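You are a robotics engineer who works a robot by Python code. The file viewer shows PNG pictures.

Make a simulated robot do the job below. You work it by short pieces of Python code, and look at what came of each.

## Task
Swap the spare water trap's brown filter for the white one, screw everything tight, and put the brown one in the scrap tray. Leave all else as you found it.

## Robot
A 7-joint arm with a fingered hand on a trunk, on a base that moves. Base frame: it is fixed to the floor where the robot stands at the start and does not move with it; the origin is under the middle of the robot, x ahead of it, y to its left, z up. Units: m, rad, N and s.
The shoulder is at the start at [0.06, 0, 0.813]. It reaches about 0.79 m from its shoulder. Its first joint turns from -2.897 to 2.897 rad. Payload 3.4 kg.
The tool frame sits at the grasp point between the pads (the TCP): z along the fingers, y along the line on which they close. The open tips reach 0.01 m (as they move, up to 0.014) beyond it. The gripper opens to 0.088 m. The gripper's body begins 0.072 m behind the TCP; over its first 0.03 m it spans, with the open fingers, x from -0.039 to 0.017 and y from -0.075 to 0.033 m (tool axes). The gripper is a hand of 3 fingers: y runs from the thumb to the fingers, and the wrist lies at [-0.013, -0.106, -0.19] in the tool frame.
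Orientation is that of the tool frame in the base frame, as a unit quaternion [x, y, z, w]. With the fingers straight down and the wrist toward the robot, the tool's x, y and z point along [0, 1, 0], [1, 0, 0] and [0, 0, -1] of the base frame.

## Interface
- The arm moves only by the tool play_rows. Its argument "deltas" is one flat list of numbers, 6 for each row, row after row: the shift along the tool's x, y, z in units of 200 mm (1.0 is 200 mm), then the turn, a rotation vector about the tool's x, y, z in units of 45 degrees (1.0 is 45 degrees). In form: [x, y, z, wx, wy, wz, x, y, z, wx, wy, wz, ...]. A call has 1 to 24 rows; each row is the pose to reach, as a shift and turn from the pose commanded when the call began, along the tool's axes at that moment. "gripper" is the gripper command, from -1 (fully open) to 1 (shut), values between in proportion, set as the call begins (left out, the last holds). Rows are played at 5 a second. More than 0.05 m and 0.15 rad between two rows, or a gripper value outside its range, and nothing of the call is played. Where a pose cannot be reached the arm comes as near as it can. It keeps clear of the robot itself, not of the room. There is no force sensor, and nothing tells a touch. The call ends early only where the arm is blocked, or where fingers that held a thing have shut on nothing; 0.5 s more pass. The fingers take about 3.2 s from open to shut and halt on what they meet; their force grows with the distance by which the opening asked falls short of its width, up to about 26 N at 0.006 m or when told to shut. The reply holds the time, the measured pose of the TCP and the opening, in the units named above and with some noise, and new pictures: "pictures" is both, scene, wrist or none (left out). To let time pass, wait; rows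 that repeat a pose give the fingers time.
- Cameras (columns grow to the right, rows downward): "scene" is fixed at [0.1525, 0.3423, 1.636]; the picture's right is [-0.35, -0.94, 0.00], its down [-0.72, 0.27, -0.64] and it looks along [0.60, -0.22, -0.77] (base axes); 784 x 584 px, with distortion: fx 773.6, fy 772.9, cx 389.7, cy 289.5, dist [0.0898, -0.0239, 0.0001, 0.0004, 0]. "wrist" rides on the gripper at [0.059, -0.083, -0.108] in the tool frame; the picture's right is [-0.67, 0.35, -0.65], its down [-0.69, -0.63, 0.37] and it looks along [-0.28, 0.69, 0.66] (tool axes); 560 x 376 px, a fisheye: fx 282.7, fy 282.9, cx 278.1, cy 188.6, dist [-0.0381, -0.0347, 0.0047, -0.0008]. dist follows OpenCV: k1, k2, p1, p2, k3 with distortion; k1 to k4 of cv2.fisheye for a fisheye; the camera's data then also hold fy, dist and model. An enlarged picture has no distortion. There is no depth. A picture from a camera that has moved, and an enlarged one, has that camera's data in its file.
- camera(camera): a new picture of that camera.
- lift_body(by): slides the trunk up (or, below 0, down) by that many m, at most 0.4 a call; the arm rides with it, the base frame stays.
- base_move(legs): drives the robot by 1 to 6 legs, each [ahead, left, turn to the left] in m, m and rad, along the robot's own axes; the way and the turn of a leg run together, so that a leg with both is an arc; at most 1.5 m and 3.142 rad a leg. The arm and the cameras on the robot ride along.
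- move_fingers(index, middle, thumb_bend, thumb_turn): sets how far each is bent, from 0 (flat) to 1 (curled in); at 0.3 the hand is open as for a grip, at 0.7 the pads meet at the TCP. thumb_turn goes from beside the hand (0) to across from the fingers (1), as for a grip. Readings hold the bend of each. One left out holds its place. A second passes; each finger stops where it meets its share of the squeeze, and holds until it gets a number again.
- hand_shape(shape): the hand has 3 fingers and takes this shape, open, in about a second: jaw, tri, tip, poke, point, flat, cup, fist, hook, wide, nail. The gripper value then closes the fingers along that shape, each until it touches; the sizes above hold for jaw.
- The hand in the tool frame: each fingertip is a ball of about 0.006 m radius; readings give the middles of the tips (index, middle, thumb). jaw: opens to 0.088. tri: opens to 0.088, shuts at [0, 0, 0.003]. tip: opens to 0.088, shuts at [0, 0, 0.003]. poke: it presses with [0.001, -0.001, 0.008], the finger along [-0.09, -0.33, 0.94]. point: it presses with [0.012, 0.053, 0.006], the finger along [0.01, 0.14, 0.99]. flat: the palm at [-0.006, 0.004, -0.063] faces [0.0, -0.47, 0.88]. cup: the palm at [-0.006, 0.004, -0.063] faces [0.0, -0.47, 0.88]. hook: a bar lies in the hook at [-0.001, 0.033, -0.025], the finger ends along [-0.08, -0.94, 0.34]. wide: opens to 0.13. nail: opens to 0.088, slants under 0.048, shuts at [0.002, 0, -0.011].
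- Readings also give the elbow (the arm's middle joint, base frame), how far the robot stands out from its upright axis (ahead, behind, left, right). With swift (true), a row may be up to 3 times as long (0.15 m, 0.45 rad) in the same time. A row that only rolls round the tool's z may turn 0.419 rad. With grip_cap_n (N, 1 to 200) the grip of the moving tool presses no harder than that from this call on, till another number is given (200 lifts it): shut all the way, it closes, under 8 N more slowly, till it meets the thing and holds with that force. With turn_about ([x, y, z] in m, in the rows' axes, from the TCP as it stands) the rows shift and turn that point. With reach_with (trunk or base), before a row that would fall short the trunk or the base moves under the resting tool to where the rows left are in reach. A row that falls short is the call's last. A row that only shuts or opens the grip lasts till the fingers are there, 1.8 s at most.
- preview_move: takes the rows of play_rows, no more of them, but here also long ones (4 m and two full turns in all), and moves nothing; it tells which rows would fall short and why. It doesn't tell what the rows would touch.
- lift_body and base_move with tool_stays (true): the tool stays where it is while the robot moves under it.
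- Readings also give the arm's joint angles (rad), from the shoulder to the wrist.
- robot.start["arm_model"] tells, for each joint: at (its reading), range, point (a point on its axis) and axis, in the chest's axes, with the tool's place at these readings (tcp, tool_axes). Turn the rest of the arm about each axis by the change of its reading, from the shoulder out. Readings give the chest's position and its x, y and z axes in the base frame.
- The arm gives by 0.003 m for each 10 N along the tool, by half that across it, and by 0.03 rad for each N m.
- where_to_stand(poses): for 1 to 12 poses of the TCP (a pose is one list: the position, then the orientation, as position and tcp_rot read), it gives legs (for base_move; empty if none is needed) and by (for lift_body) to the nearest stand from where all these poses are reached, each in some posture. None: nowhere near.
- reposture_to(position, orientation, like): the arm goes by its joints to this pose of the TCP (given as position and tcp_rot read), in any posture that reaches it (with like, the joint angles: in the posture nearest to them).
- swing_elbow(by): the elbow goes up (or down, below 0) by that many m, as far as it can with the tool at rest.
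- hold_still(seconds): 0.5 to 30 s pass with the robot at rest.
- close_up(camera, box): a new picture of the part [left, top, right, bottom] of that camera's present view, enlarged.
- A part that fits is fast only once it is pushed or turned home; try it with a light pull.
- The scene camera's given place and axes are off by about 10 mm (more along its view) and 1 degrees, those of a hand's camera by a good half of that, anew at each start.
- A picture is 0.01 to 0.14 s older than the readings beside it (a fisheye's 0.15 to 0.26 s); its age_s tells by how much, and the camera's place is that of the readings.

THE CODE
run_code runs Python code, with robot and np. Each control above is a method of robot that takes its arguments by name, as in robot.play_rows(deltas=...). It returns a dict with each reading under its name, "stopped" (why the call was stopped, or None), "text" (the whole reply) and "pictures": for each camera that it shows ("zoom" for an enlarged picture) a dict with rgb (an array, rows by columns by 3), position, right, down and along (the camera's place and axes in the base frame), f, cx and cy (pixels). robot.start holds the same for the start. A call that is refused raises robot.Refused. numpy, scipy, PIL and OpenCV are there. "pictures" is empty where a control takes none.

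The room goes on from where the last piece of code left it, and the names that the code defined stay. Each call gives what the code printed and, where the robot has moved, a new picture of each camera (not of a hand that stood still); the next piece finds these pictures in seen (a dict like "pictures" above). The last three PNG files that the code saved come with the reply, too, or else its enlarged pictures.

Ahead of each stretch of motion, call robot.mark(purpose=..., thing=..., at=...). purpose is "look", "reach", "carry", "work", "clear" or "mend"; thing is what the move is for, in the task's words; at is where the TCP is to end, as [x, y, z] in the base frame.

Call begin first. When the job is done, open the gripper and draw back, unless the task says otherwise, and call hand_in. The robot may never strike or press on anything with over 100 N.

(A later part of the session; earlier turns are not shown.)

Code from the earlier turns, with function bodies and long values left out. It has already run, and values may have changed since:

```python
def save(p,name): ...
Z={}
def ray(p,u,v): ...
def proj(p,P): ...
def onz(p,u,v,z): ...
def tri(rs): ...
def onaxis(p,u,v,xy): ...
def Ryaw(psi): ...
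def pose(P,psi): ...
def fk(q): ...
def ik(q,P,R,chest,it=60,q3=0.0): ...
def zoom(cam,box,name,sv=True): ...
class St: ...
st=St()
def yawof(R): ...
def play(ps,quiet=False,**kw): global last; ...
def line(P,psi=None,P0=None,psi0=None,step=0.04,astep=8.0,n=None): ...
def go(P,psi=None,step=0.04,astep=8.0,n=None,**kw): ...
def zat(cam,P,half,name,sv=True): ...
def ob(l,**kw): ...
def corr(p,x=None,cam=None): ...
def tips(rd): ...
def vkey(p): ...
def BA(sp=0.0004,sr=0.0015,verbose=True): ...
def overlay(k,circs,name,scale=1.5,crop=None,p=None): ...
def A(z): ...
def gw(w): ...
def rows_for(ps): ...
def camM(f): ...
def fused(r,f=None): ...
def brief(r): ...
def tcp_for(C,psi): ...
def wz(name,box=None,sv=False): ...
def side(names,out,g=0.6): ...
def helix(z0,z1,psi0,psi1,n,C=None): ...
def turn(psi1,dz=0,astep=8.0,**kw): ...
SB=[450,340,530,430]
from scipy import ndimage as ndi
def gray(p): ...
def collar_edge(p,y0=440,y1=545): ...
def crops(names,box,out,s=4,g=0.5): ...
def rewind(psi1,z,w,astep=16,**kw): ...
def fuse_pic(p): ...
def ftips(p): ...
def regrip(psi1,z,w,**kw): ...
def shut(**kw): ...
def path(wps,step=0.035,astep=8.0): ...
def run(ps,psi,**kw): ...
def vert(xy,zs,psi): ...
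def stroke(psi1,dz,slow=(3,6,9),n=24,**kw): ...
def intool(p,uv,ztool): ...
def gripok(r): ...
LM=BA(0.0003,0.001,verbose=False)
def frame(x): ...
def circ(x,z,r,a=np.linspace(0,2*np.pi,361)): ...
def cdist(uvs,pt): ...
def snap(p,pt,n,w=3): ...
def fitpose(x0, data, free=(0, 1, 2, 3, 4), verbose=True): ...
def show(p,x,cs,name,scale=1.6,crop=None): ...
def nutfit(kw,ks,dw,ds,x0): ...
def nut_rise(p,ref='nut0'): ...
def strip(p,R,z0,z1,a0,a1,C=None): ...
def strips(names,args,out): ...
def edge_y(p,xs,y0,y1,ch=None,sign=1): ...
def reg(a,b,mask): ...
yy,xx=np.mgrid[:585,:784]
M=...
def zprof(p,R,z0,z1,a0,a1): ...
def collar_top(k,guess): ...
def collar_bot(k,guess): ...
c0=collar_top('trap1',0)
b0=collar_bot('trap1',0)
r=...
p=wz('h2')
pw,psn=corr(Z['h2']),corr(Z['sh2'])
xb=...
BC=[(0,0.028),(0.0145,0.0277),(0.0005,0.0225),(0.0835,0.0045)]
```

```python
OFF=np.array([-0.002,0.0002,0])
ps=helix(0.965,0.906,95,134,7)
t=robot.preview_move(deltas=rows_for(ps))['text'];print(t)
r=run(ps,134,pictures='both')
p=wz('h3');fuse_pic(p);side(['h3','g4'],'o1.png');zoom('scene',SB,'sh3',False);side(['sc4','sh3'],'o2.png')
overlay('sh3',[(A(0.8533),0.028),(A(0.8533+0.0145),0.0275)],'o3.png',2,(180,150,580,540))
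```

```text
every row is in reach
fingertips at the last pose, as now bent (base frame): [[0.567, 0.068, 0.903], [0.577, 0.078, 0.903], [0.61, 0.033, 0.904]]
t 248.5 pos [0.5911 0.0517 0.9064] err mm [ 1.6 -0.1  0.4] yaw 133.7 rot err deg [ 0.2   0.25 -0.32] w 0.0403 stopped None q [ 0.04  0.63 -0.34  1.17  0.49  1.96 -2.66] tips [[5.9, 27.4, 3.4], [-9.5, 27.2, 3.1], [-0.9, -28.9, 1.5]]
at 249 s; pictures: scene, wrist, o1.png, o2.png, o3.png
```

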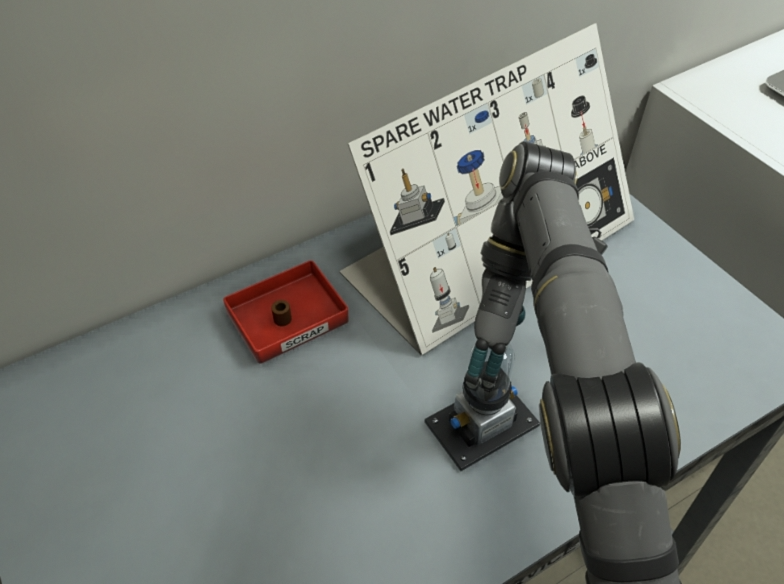

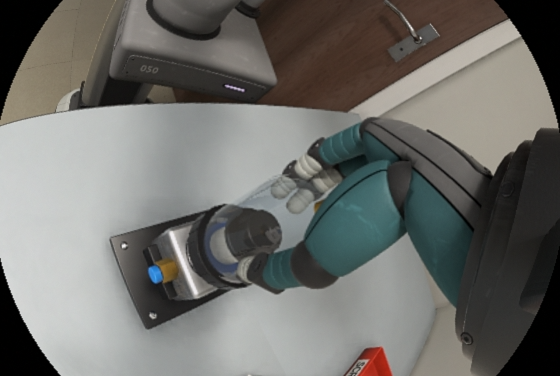

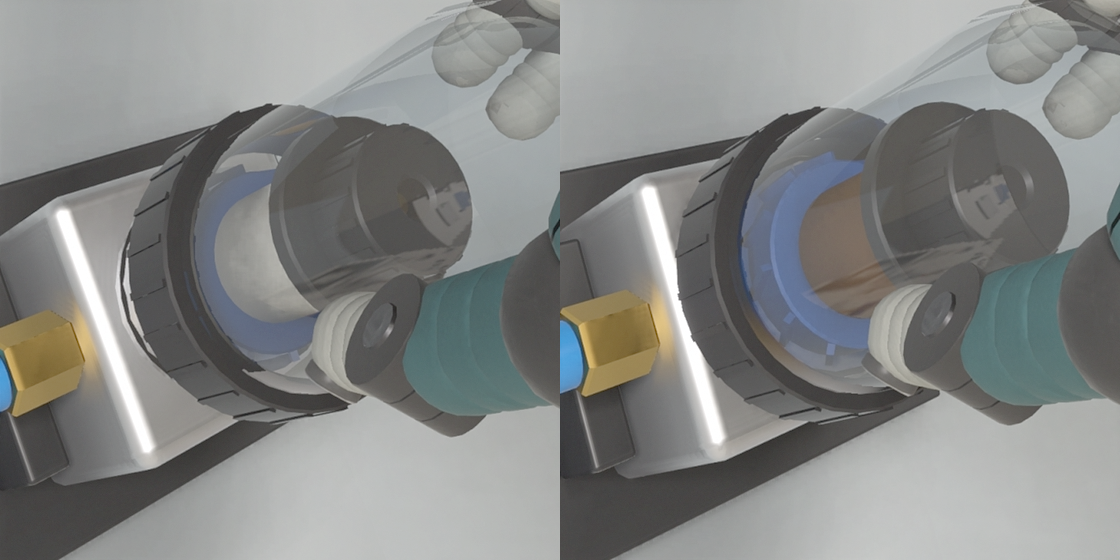

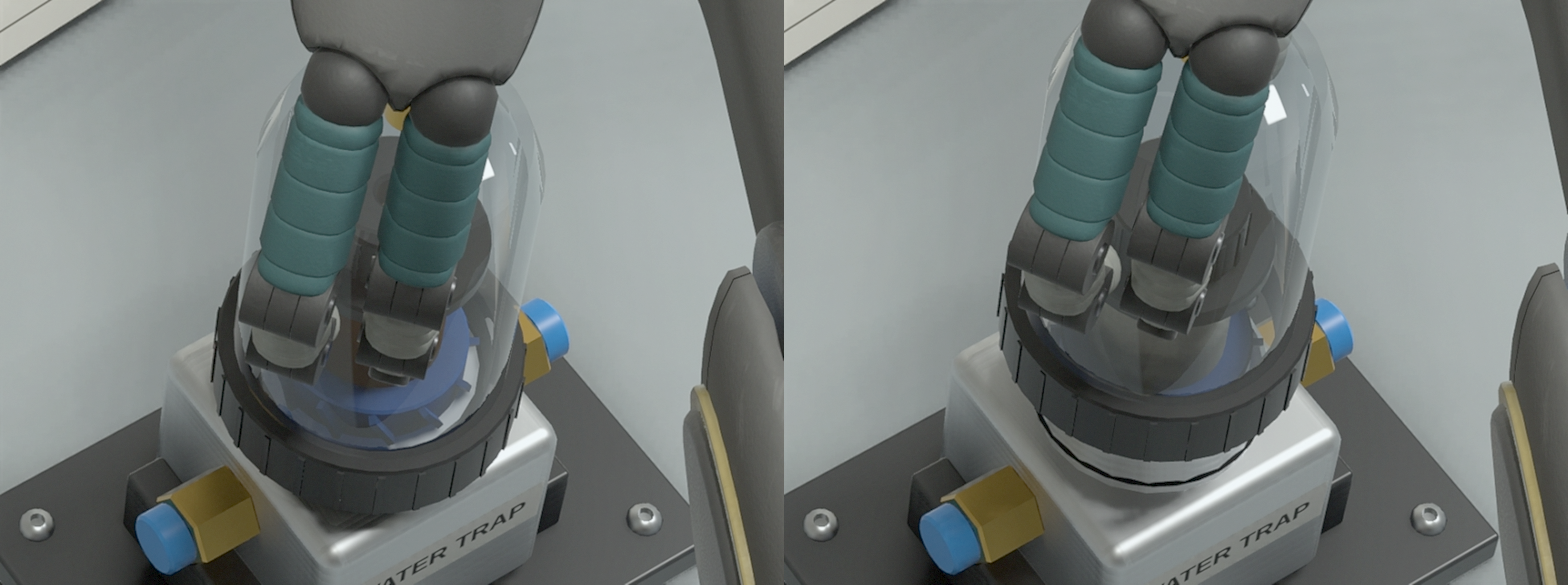

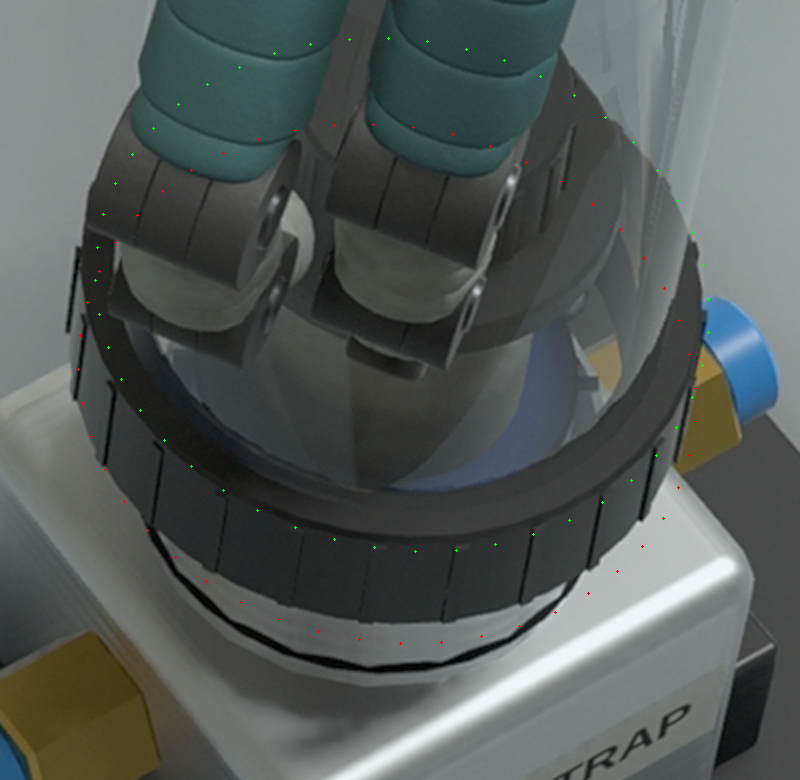

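```python
st.P=st.P+np.array([0.0012,-0.0002,0.0003])
ps=[(tcp_for(A(z),a),Ryaw(a)) for z,a in((0.904,136),(0.900,138),(0.8965,138),(0.894,138),(0.8925,138))]
r=run(ps,138,pictures='wrist')
p=wz('h4');fuse_pic(p);side(['h3','h4','g3'],'o1.png');zoom('scene',SB,'sh4',False);side(['sc4','sh4'],'o2.png')
print((collar_top('sh4',0.004)-c0)*1000,(collar_bot('sh4',0.004)-b0)*1000)
```

```text
t 249.9 pos [0.5896 0.0522 0.8923] err mm [-0.   0.5 -0.2] yaw 137.8 rot err deg [ 0.14  0.17 -0.21] w 0.0406 stopped None q [ 0.03  0.64 -0.32  1.2   0.45  1.93 -2.72] tips [[5.9, 27.4, 3.4], [-9.5, 27.2, 3.1], [0.0, -28.1, 1.5]]
[4.12 4.06 3.96] [4.06 3.98]
at 250 s; pictures: scene, wrist, o1.png, o2.png
```

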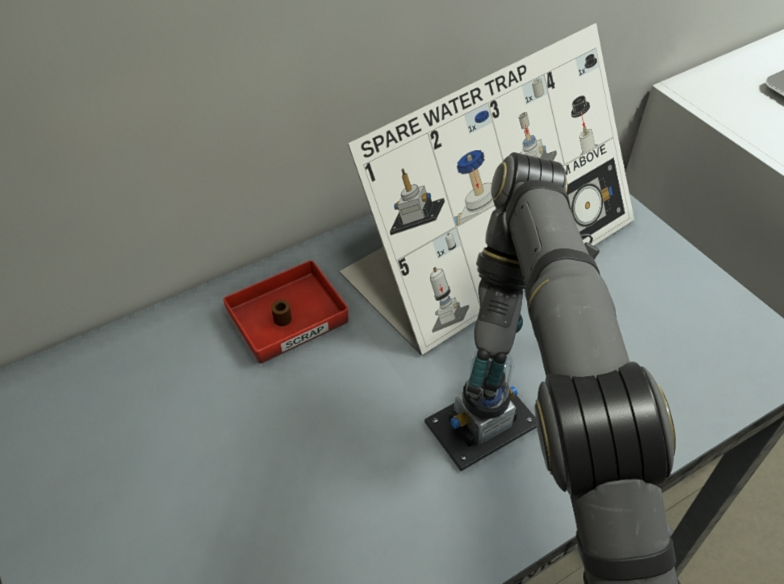

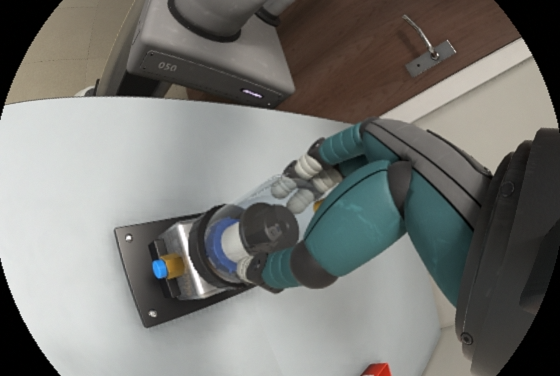

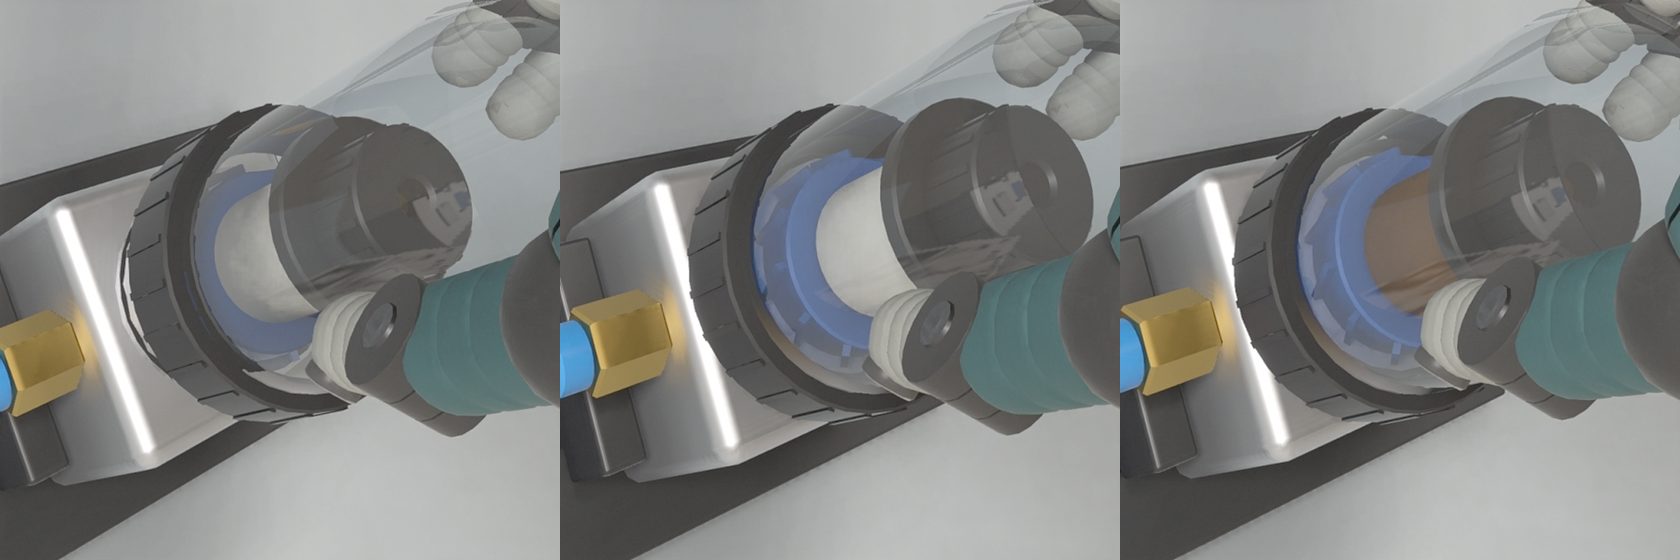

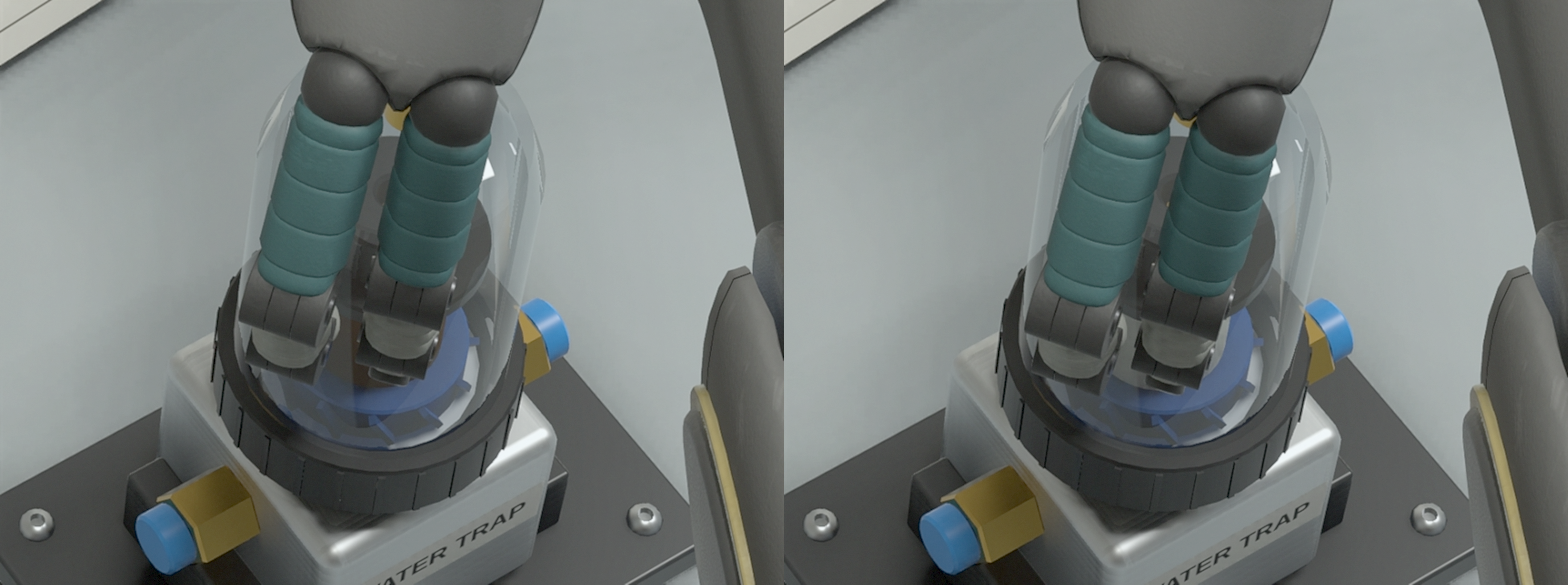

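```python
robot.mark(purpose='work',thing="screw the water trap's bowl on",at=list(A(0.89)))
OFF=np.array([-0.0016,0.0,0])
a=list(138-np.cumsum([5,9]))+list(np.linspace(124,-158,23)[1:])
ps=[(tcp_for(A(0.8915-0.0017*(138-x)/296),x),Ryaw(x)) for x in a]
r=run(ps,-158,pictures='both')
p=wz('h5');fuse_pic(p);side(['h4','h5'],'o1.png');zoom('scene',SB,'sh5',False);side(['sh4','sh5'],'o2.png')
print((collar_top('sh5',0.0024)-c0)*1000,(collar_bot('sh5',0.0024)-b0)*1000)
```

```text
t 255.2 pos [0.592  0.0523 0.8899] err mm [0.6 0.5 0.1] yaw -158.0 rot err deg [ 0.09  0.21 -0.01] w 0.04 stopped None q [ 0.06  0.6   0.09  1.23 -0.27  1.92  2.78] tips [[5.9, 27.4, 3.4], [-9.5, 27.2, 3.1], [1.6, -29.5, 2.4]]
[2.36 2.34 2.3 ] [2.38 2.2 ]
at 255 s; pictures: scene, wrist, o1.png, o2.png
```

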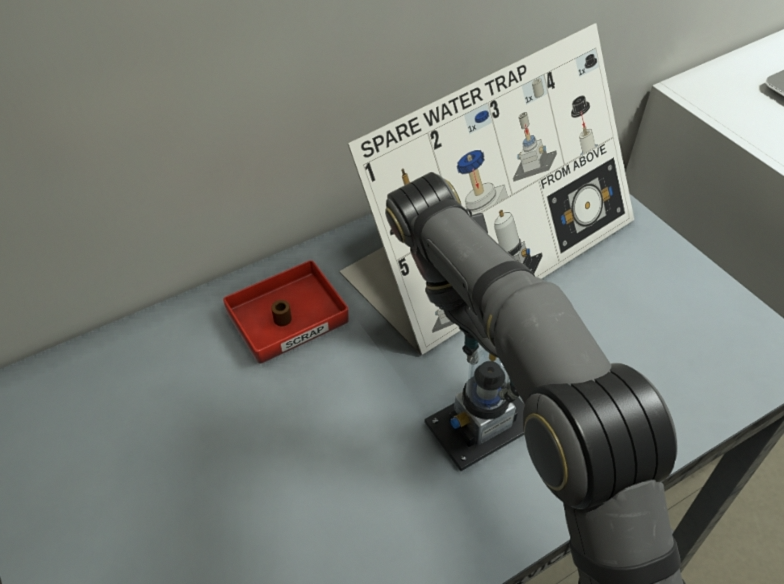

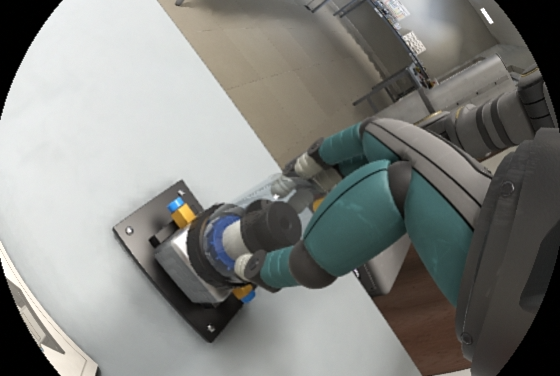

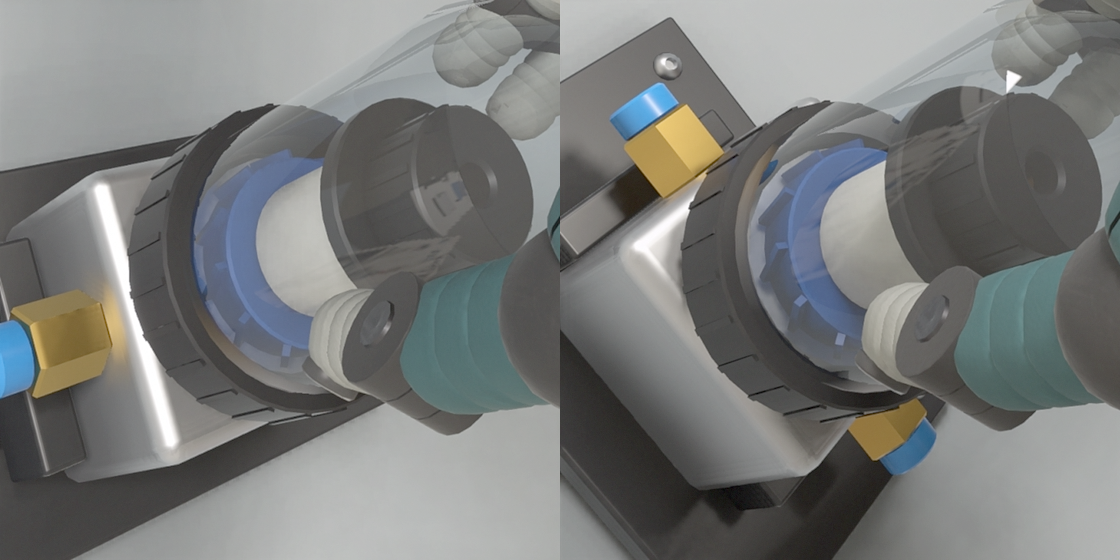

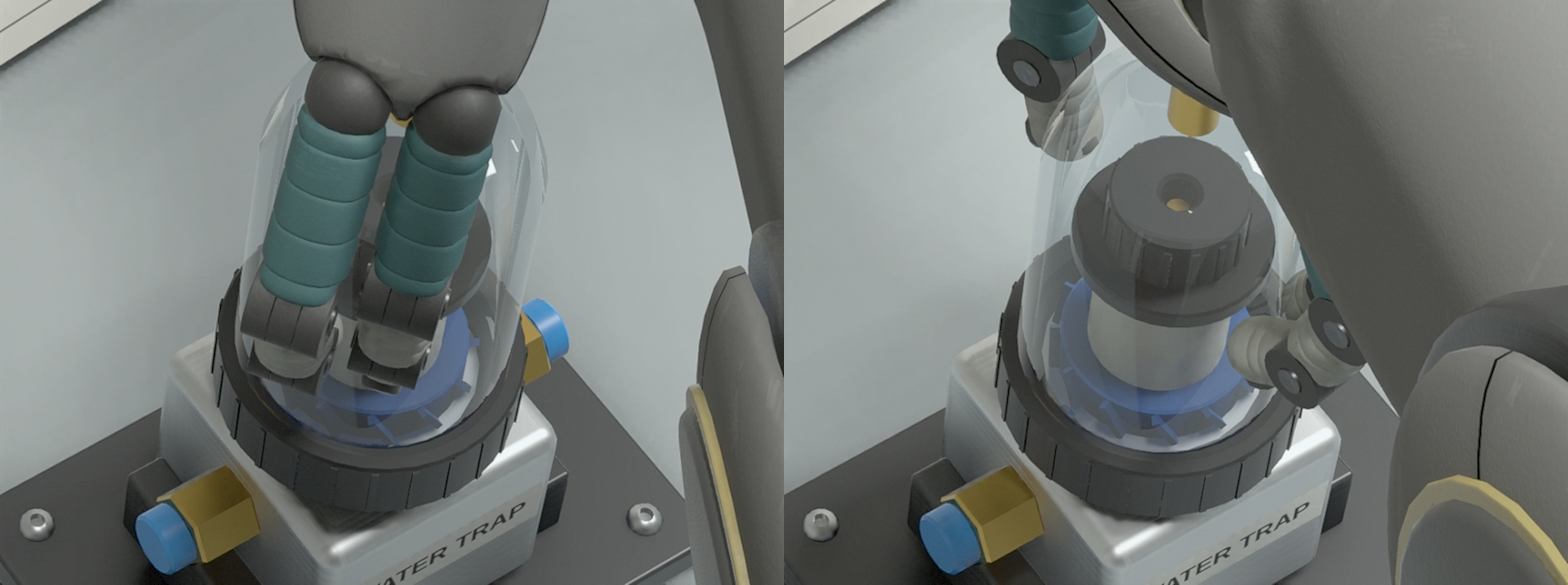

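```python
OFF=np.array([-0.001,0,0]);zg=0.893
robot.mark(purpose='reach',thing="water trap's bowl, new grip for the next stroke",at=list(A(zg)))
regrip(138,zg,0.066)
robot.mark(purpose='work',thing="screw the water trap's bowl on",at=list(A(zg-0.0018)))
shut();p=wz('h6a')
r=stroke(-158,-0.0018,slow=(),n=24,pictures='both')
p=wz('h6');fuse_pic(p);side(['h6a','h6'],'o1.png');zoom('scene',SB,'sh6',False)
print((collar_top('sh6',0.0007)-c0)*1000,(collar_bot('sh6',0.0007)-b0)*1000)
strips(['trap1','sh4','sh5','sh6'],(0.028,0.8425,0.849,125,225),'o3.png')
```

```text
t 256.6 pos [0.5911 0.0528 0.8887] err mm [-0.3  1.  -1.1] yaw -158.1 rot err deg [ 0.09  0.22 -0.13] w 0.0667 stopped None q [ 0.06  0.61  0.09  1.23 -0.27  1.92  2.78] tips [[4.4, 38.7, 4.4], [-9.4, 38.6, 2.9], [-0.5, -39.8, 3.2]]
t 261.0 pos [0.5888 0.0532 0.8931] err mm [-1.3  0.7  0.1] yaw 138.1 rot err deg [0.2  0.35 0.11] w 0.0669 stopped None q [ 0.04  0.64 -0.3   1.19  0.44  1.94 -2.72] tips [[4.4, 38.7, 4.4], [-9.4, 38.6, 2.9], [-0.5, -39.8, 3.2]]
t 262.9 pos [0.5885 0.0524 0.8932] err mm [-1.6 -0.2  0.2] yaw 137.9 rot err deg [ 0.14  0.29 -0.12] w 0.0401 stopped None q [ 0.04  0.64 -0.3   1.2   0.44  1.93 -2.72] tips [[4.9, 26.9, 4.1], [-10.4, 25.6, 3.8], [-0.2, -28.8, 3.4]]
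t 268.2 pos [0.5906 0.0509 0.8912] err mm [-0.6 -1.5 -0. ] yaw -158.3 rot err deg [ 0.23  0.1  -0.26] w 0.0397 stopped None q [ 0.04  0.6   0.06  1.24 -0.26  1.91  2.78] tips [[5.4, 25.9, 2.2], [-8.6, 25.8, 4.0], [-0.2, -28.8, 3.4]]
[0.74 0.7  0.72] [0.76 0.58]
at 268 s; pictures: scene, wrist, o1.png, o3.png
```

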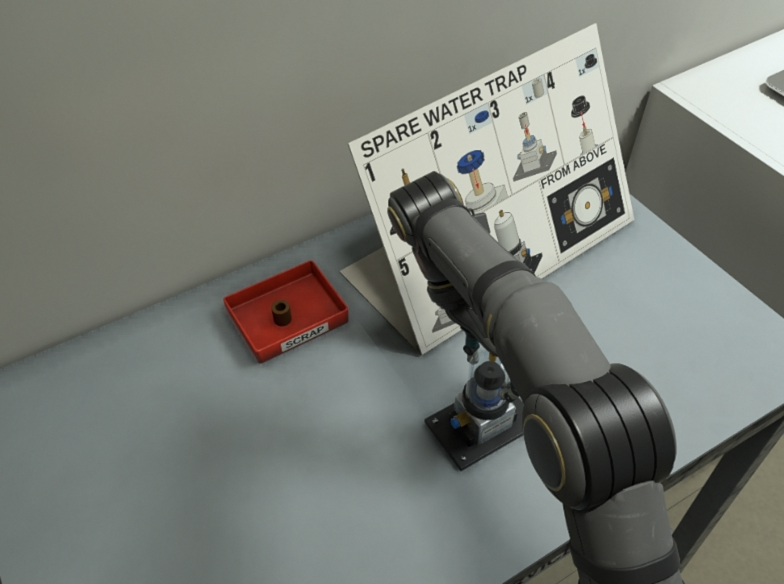

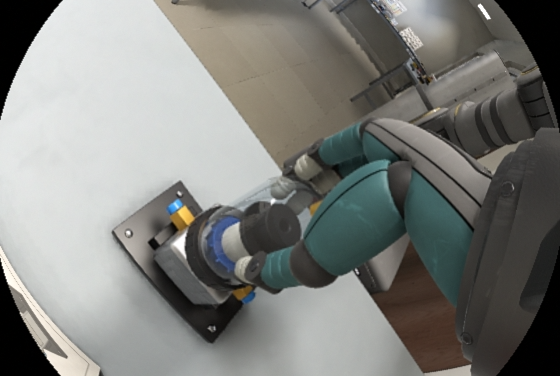

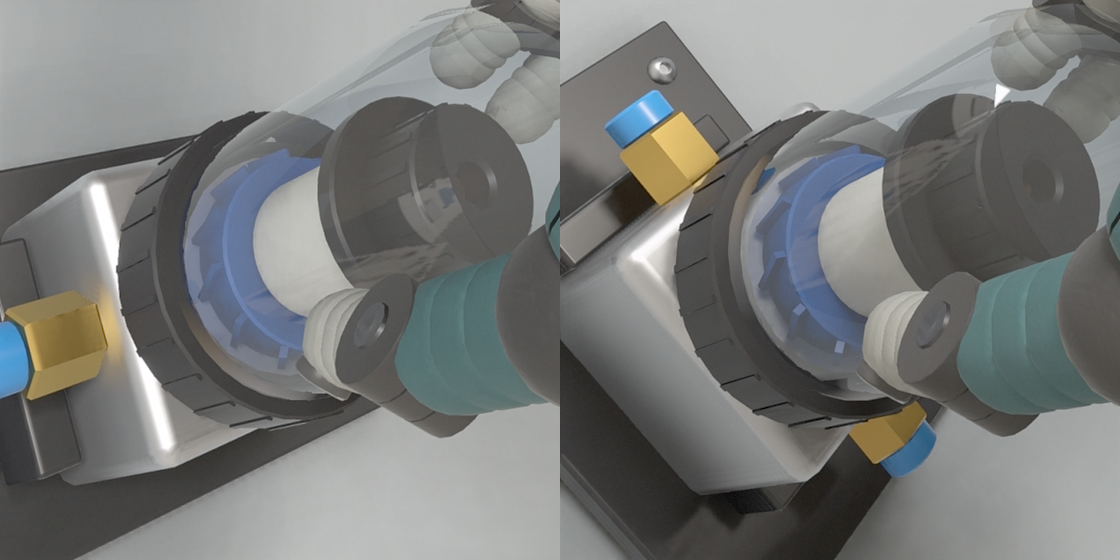

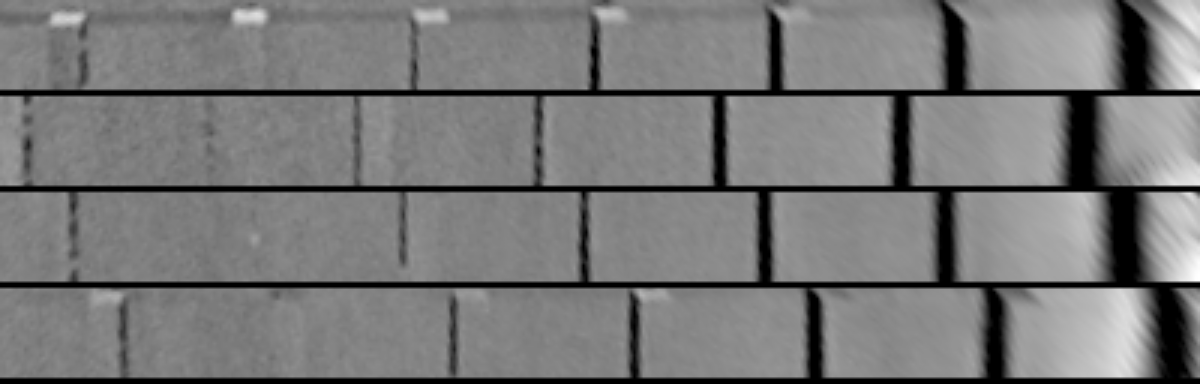

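```python
st.P=st.P+np.array([-0.0008,0,0]);zg=0.892
robot.mark(purpose='reach',thing="water trap's bowl, new grip to tighten",at=list(A(zg)))
regrip(10,zg,0.066)
robot.mark(purpose='work',thing="screw the water trap's bowl tight",at=list(A(zg-0.0008)))
shut(grip_cap_n=24);p=wz('h7a');fuse_pic(p)
a=list(np.linspace(10,-106,11)[1:])+[-115,-122,-128,-133]
r=run([(tcp_for(A(zg-0.0008*min(1,(10-x)/128)),x),Ryaw(x)) for x in a],-133,pictures='both')
p=wz('h7');fuse_pic(p);side(['h7a','h7'],'o1.png');zoom('scene',SB,'sh7')
print((collar_top('sh7',0)-c0)*1000,(collar_bot('sh7',0)-b0)*1000)
strips(['trap1','sh6','sh7'],(0.028,0.8425,0.849,105,205),'o3.png')
```

```text
t 269.4 pos [0.5895 0.0523 0.8912] err mm [-0.9 -0.1 -0. ] yaw -158.1 rot err deg [ 0.27  0.23 -0.12] w 0.0684 stopped None q [ 0.04  0.6   0.06  1.24 -0.26  1.92  2.77] tips [[4.7, 39.3, 4.2], [-8.9, 39.6, 4.3], [-0.3, -40.3, 2.9]]
t 272.2 pos [0.5904 0.0547 0.892 ] err mm [-0.3  0.4  0. ] yaw 9.6 rot err deg [ 0.01 -0.1  -0.42] w 0.068 stopped None q [-0.16 -0.11 -0.4   2.16  0.42  0.52 -0.73] tips [[4.7, 39.3, 4.2], [-8.9, 39.6, 4.3], [-0.3, -40.3, 2.9]]
t 274.3 pos [0.5905 0.0549 0.8919] err mm [-0.1  0.6 -0.1] yaw 9.7 rot err deg [-0.01 -0.01 -0.32] w 0.0383 stopped None q [-0.16 -0.11 -0.4   2.16  0.42  0.52 -0.73] tips [[4.5, 27.1, 2.6], [-10.0, 27.0, 3.3], [-0.1, -27.9, 3.7]]
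t 277.7 pos [0.5927 0.0524 0.8913] err mm [ 1.2 -0.2  0.1] yaw -132.2 rot err deg [-0.22  0.05  0.83] w 0.0369 stopped None q [ 0.    0.48  0.12  1.42 -0.47  1.74  2.46] tips [[7.1, 25.9, 3.5], [-8.3, 27.5, 3.7], [-5.9, -28.3, 1.5]]
[-0.02  0.    0.  ] [ 0.02 -0.04]
at 278 s; pictures: scene, wrist, o1.png, sh7.png, o3.png
```

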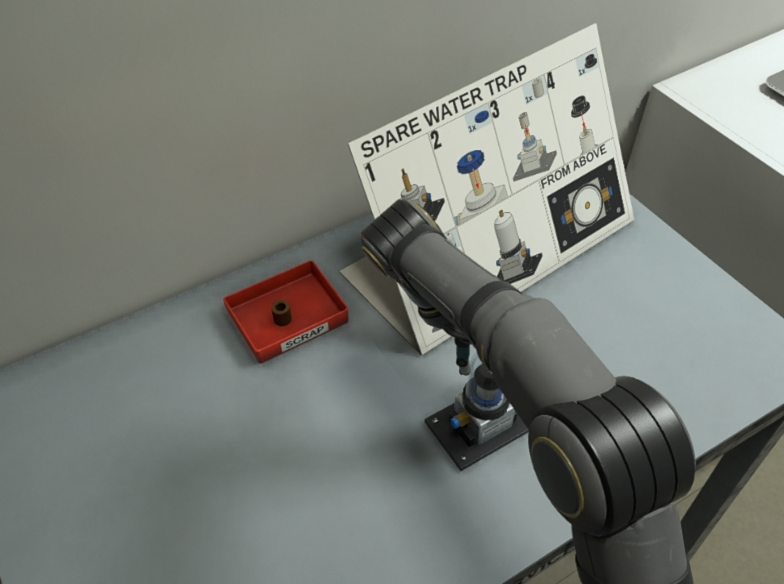

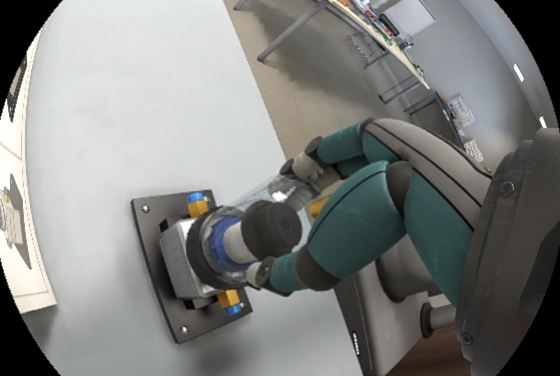

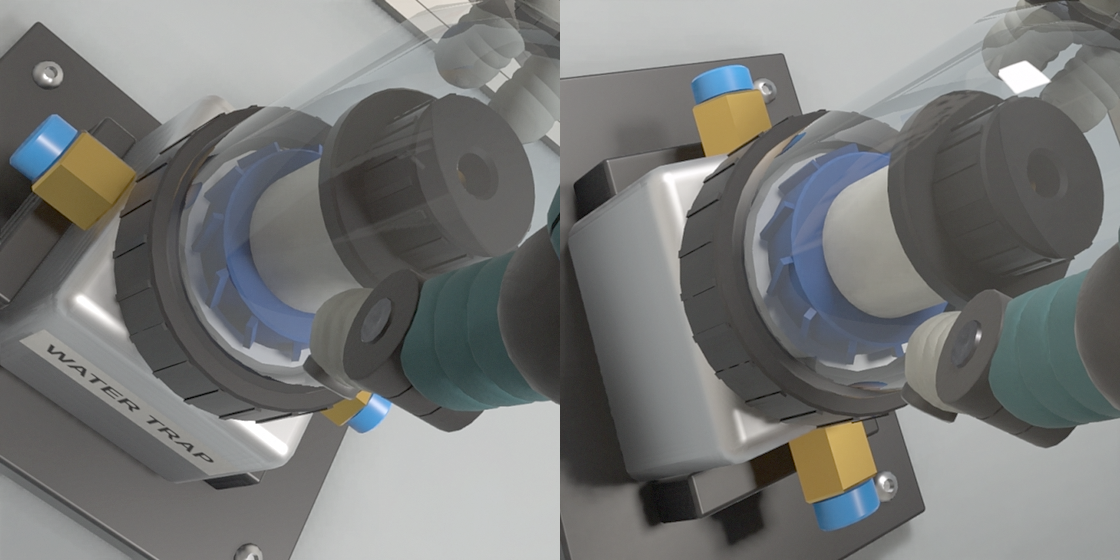

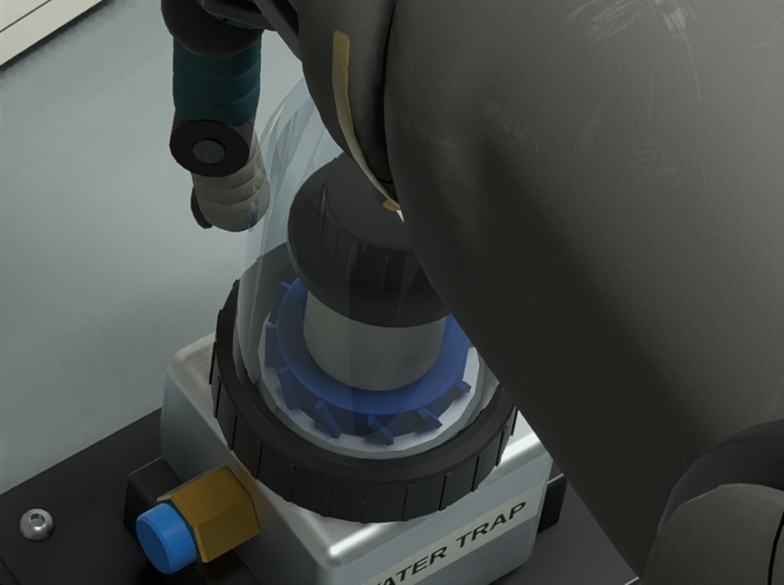

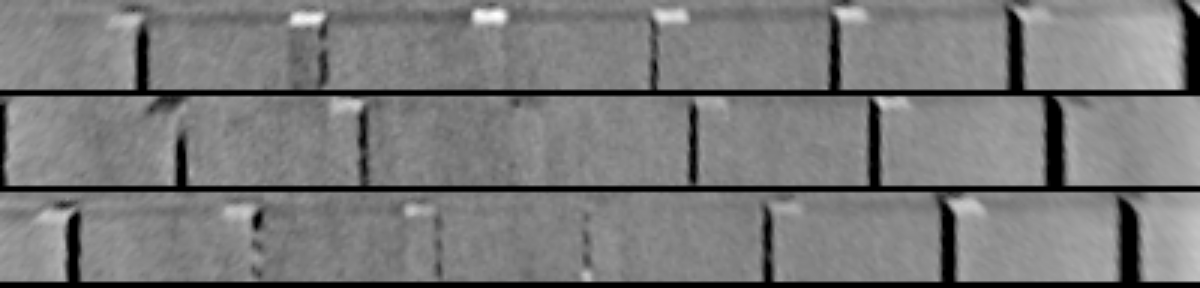

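```python
r=run([(tcp_for(A(st.P[2]),x),Ryaw(x)) for x in(-137,-141)],-141,pictures='both')
p=wz('h8');fuse_pic(p);side(['h7','h8'],'o1.png');zoom('scene',SB,'sh8',False)
print((collar_top('sh8',0)-c0)*1000,(collar_bot('sh8',0)-b0)*1000)
strips(['trap1','sh7','sh8'],(0.028,0.8425,0.849,105,205),'o3.png')
```

```text
t 278.6 pos [0.5921 0.0526 0.8908] err mm [ 0.7  0.1 -0.4] yaw -139.2 rot err deg [0.01 0.2  1.76] w 0.0355 stopped None q [ 0.01  0.52  0.1   1.36 -0.42  1.8   2.54] tips [[8.7, 24.8, 2.9], [-8.8, 26.7, 3.3], [-7.8, -28.2, 2.1]]
[ 0.02  0.   -0.02] [ 0.02 -0.04]
at 279 s; pictures: scene, wrist, o1.png, o3.png
```

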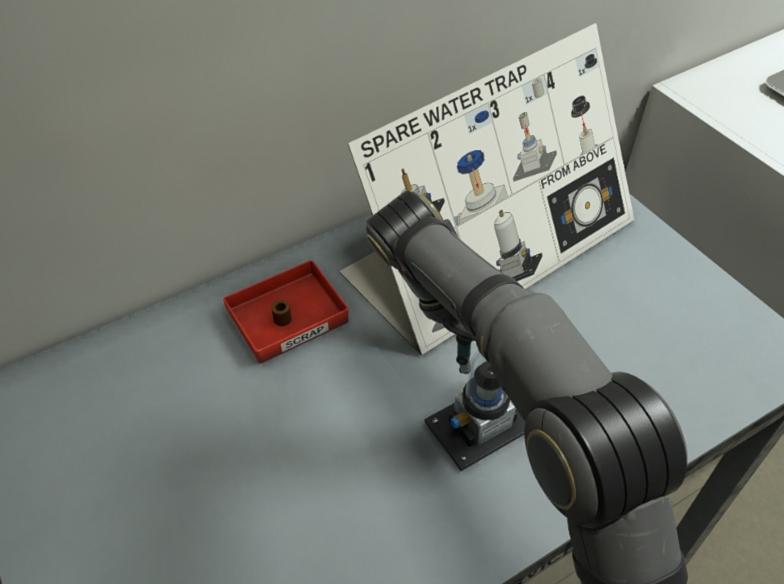

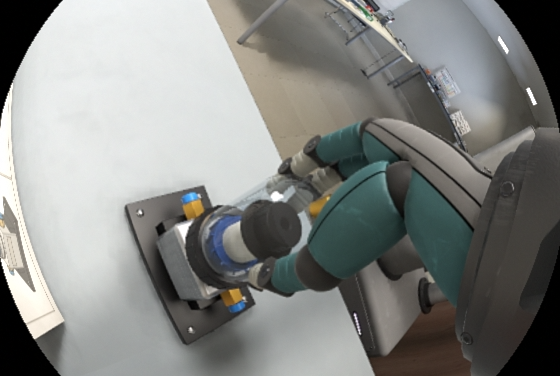

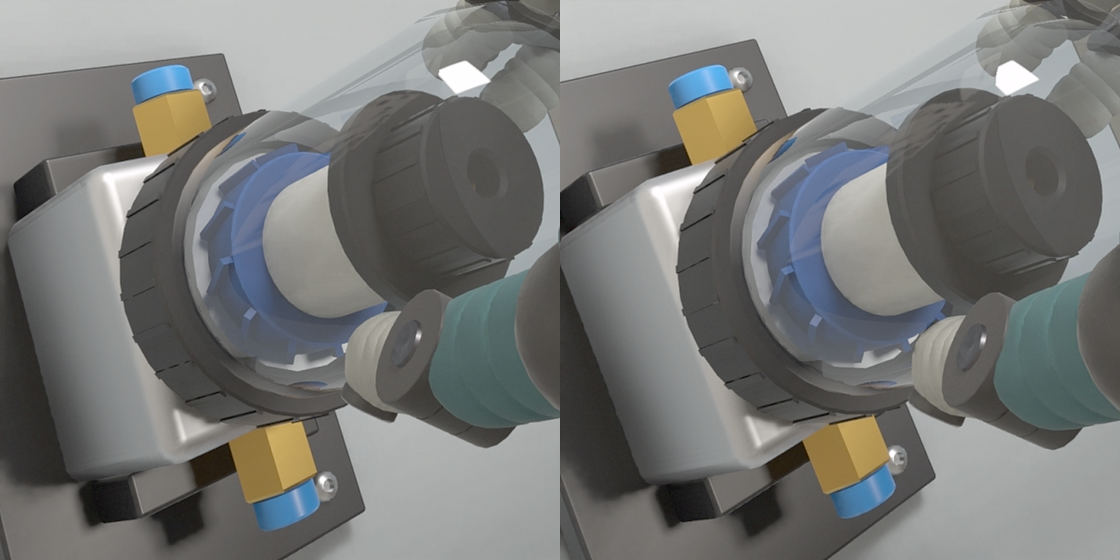

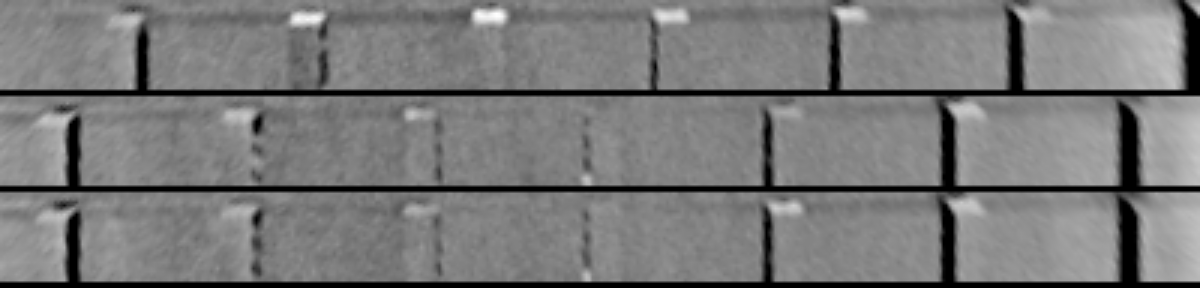

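```python
robot.mark(purpose='clear',thing="water trap's bowl",at=[0.48,0.2,1.0])
r=play([(st.P.copy(),st.R.copy())],gripper=-1,pictures='wrist')
if r['width']>0.062:
    ps=path([(A(0.93),-132),([0.588,0.056,0.965],-118),([0.48,0.2,1.0],-60)],step=0.03)
    t=robot.preview_move(deltas=rows_for(ps))['text'];print(t)
    if t.startswith('every'): r=run(ps,-60,pictures='both')
zoom('scene',SB,'end1',False);side(['trap1','end1'],'o1.png');zoom('scene',[205,245,365,375],'end2',False);side(['tray','end2'],'o2.png')
print((collar_top('end1',0)-c0)*1000,(collar_bot('end1',0)-b0)*1000)
M2={'drain':np.hypot(xx-412,yy-100)<38,'hole':M['hole'],'outline':M['outline']&(yy>150)}
print({k:reg(Z['trap1'],Z['end1'],m)[:2].round(3) for k,m in M2.items()})
strips(['trap1','sh8','end1'],(0.028,0.8425,0.849,105,205),'o3.png')
```

```text
t 280.6 pos [0.5908 0.0531 0.8909] err mm [-0.6  0.6 -0.3] yaw -141.0 rot err deg [-0.03  0.22  0.02] w 0.0798 stopped None q [ 0.01  0.53  0.09  1.35 -0.4   1.81  2.56] tips [[4.7, 48.7, 2.1], [-9.2, 50.6, 3.1], [-0.2, -51.6, 0.7]]
every row is in reach
fingertips at the last pose, as now bent (base frame): [[0.509, 0.161, 0.998], [0.497, 0.153, 0.997], [0.455, 0.245, 0.999]]
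t 284.3 pos [0.4801 0.2001 1.0001] err mm [0.1 0.1 0.1] yaw -60.1 rot err deg [ 0.01  0.19 -0.13] w 0.0798 stopped None q [-0.19 -0.26  0.43  1.93 -0.53  1.52  1.7 ] tips [[4.7, 48.7, 2.1], [-9.2, 50.6, 3.1], [-0.2, -51.6, 0.7]]
[ 0.02  0.   -0.02] [ 0.04 -0.04]
{'drain': array([ 0.04 , -0.009]), 'hole': array([-0.006, -0.002]), 'outline': array([-0.005,  0.022])}
at 285 s; pictures: scene, wrist, o1.png, o2.png, o3.png
```

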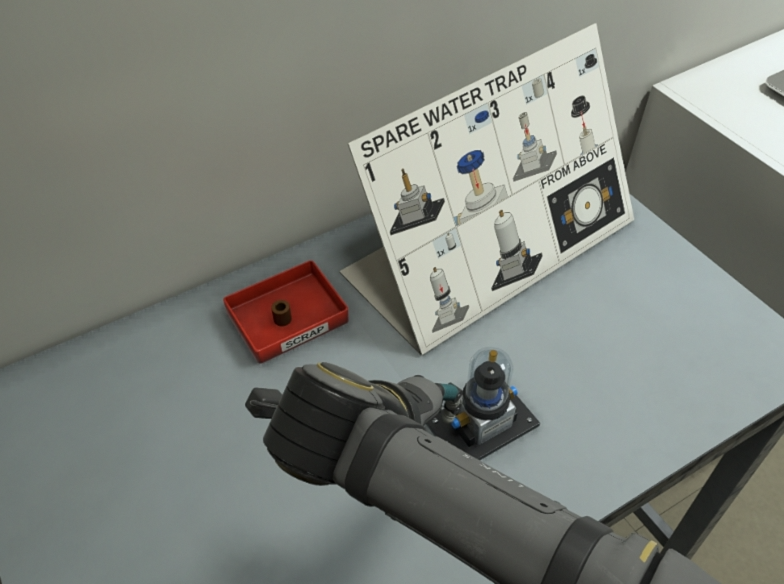

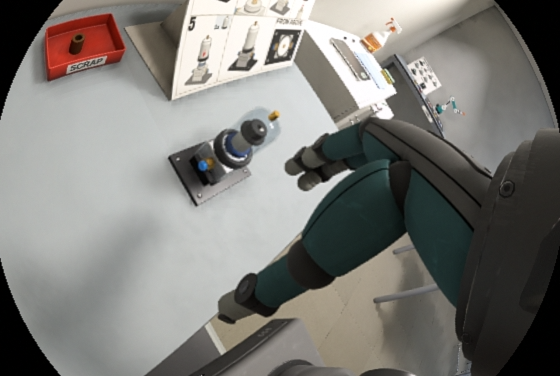

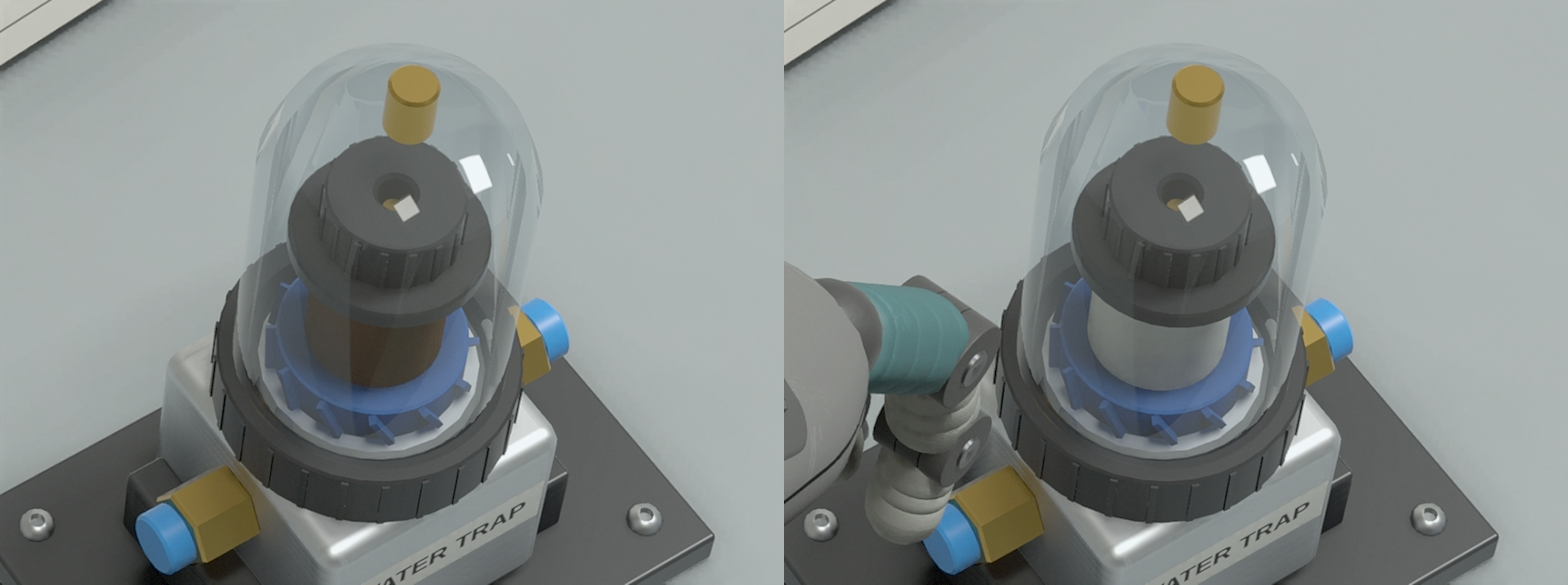

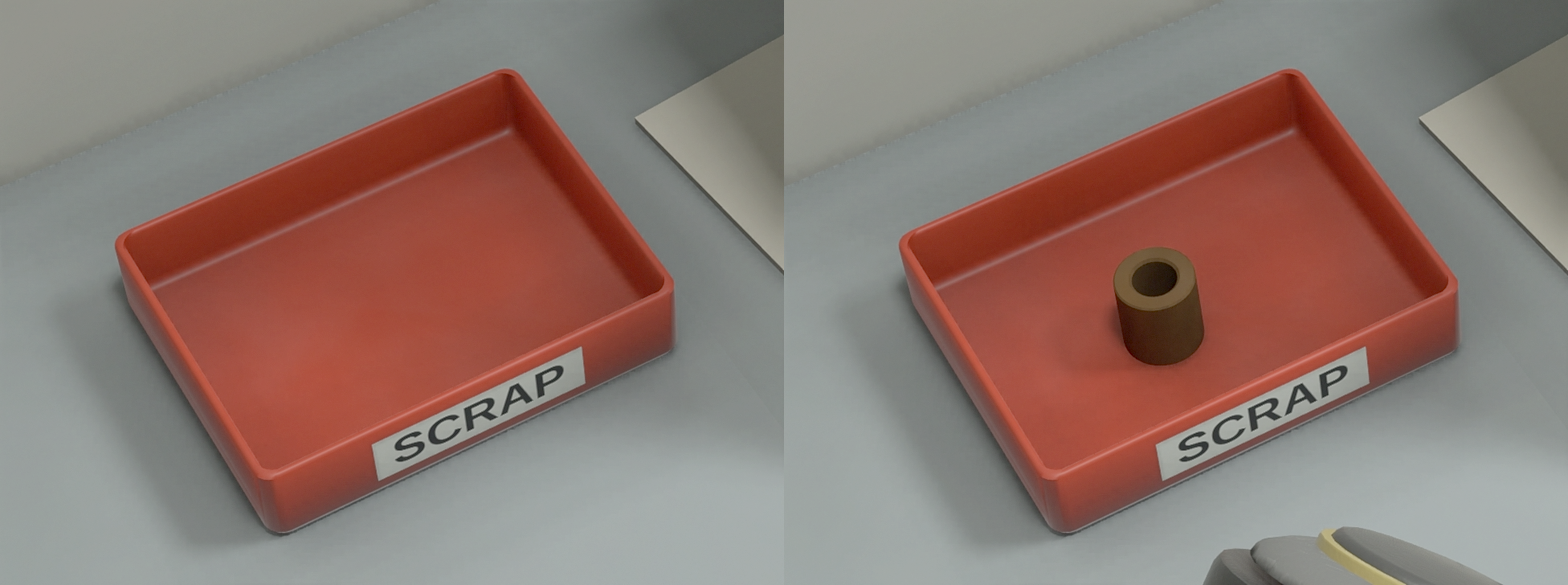

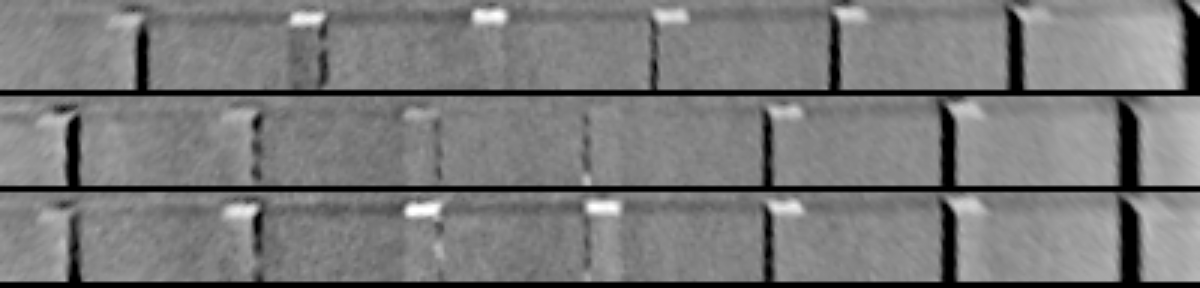

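Request:
hand_in()

```text
Handed in.
```

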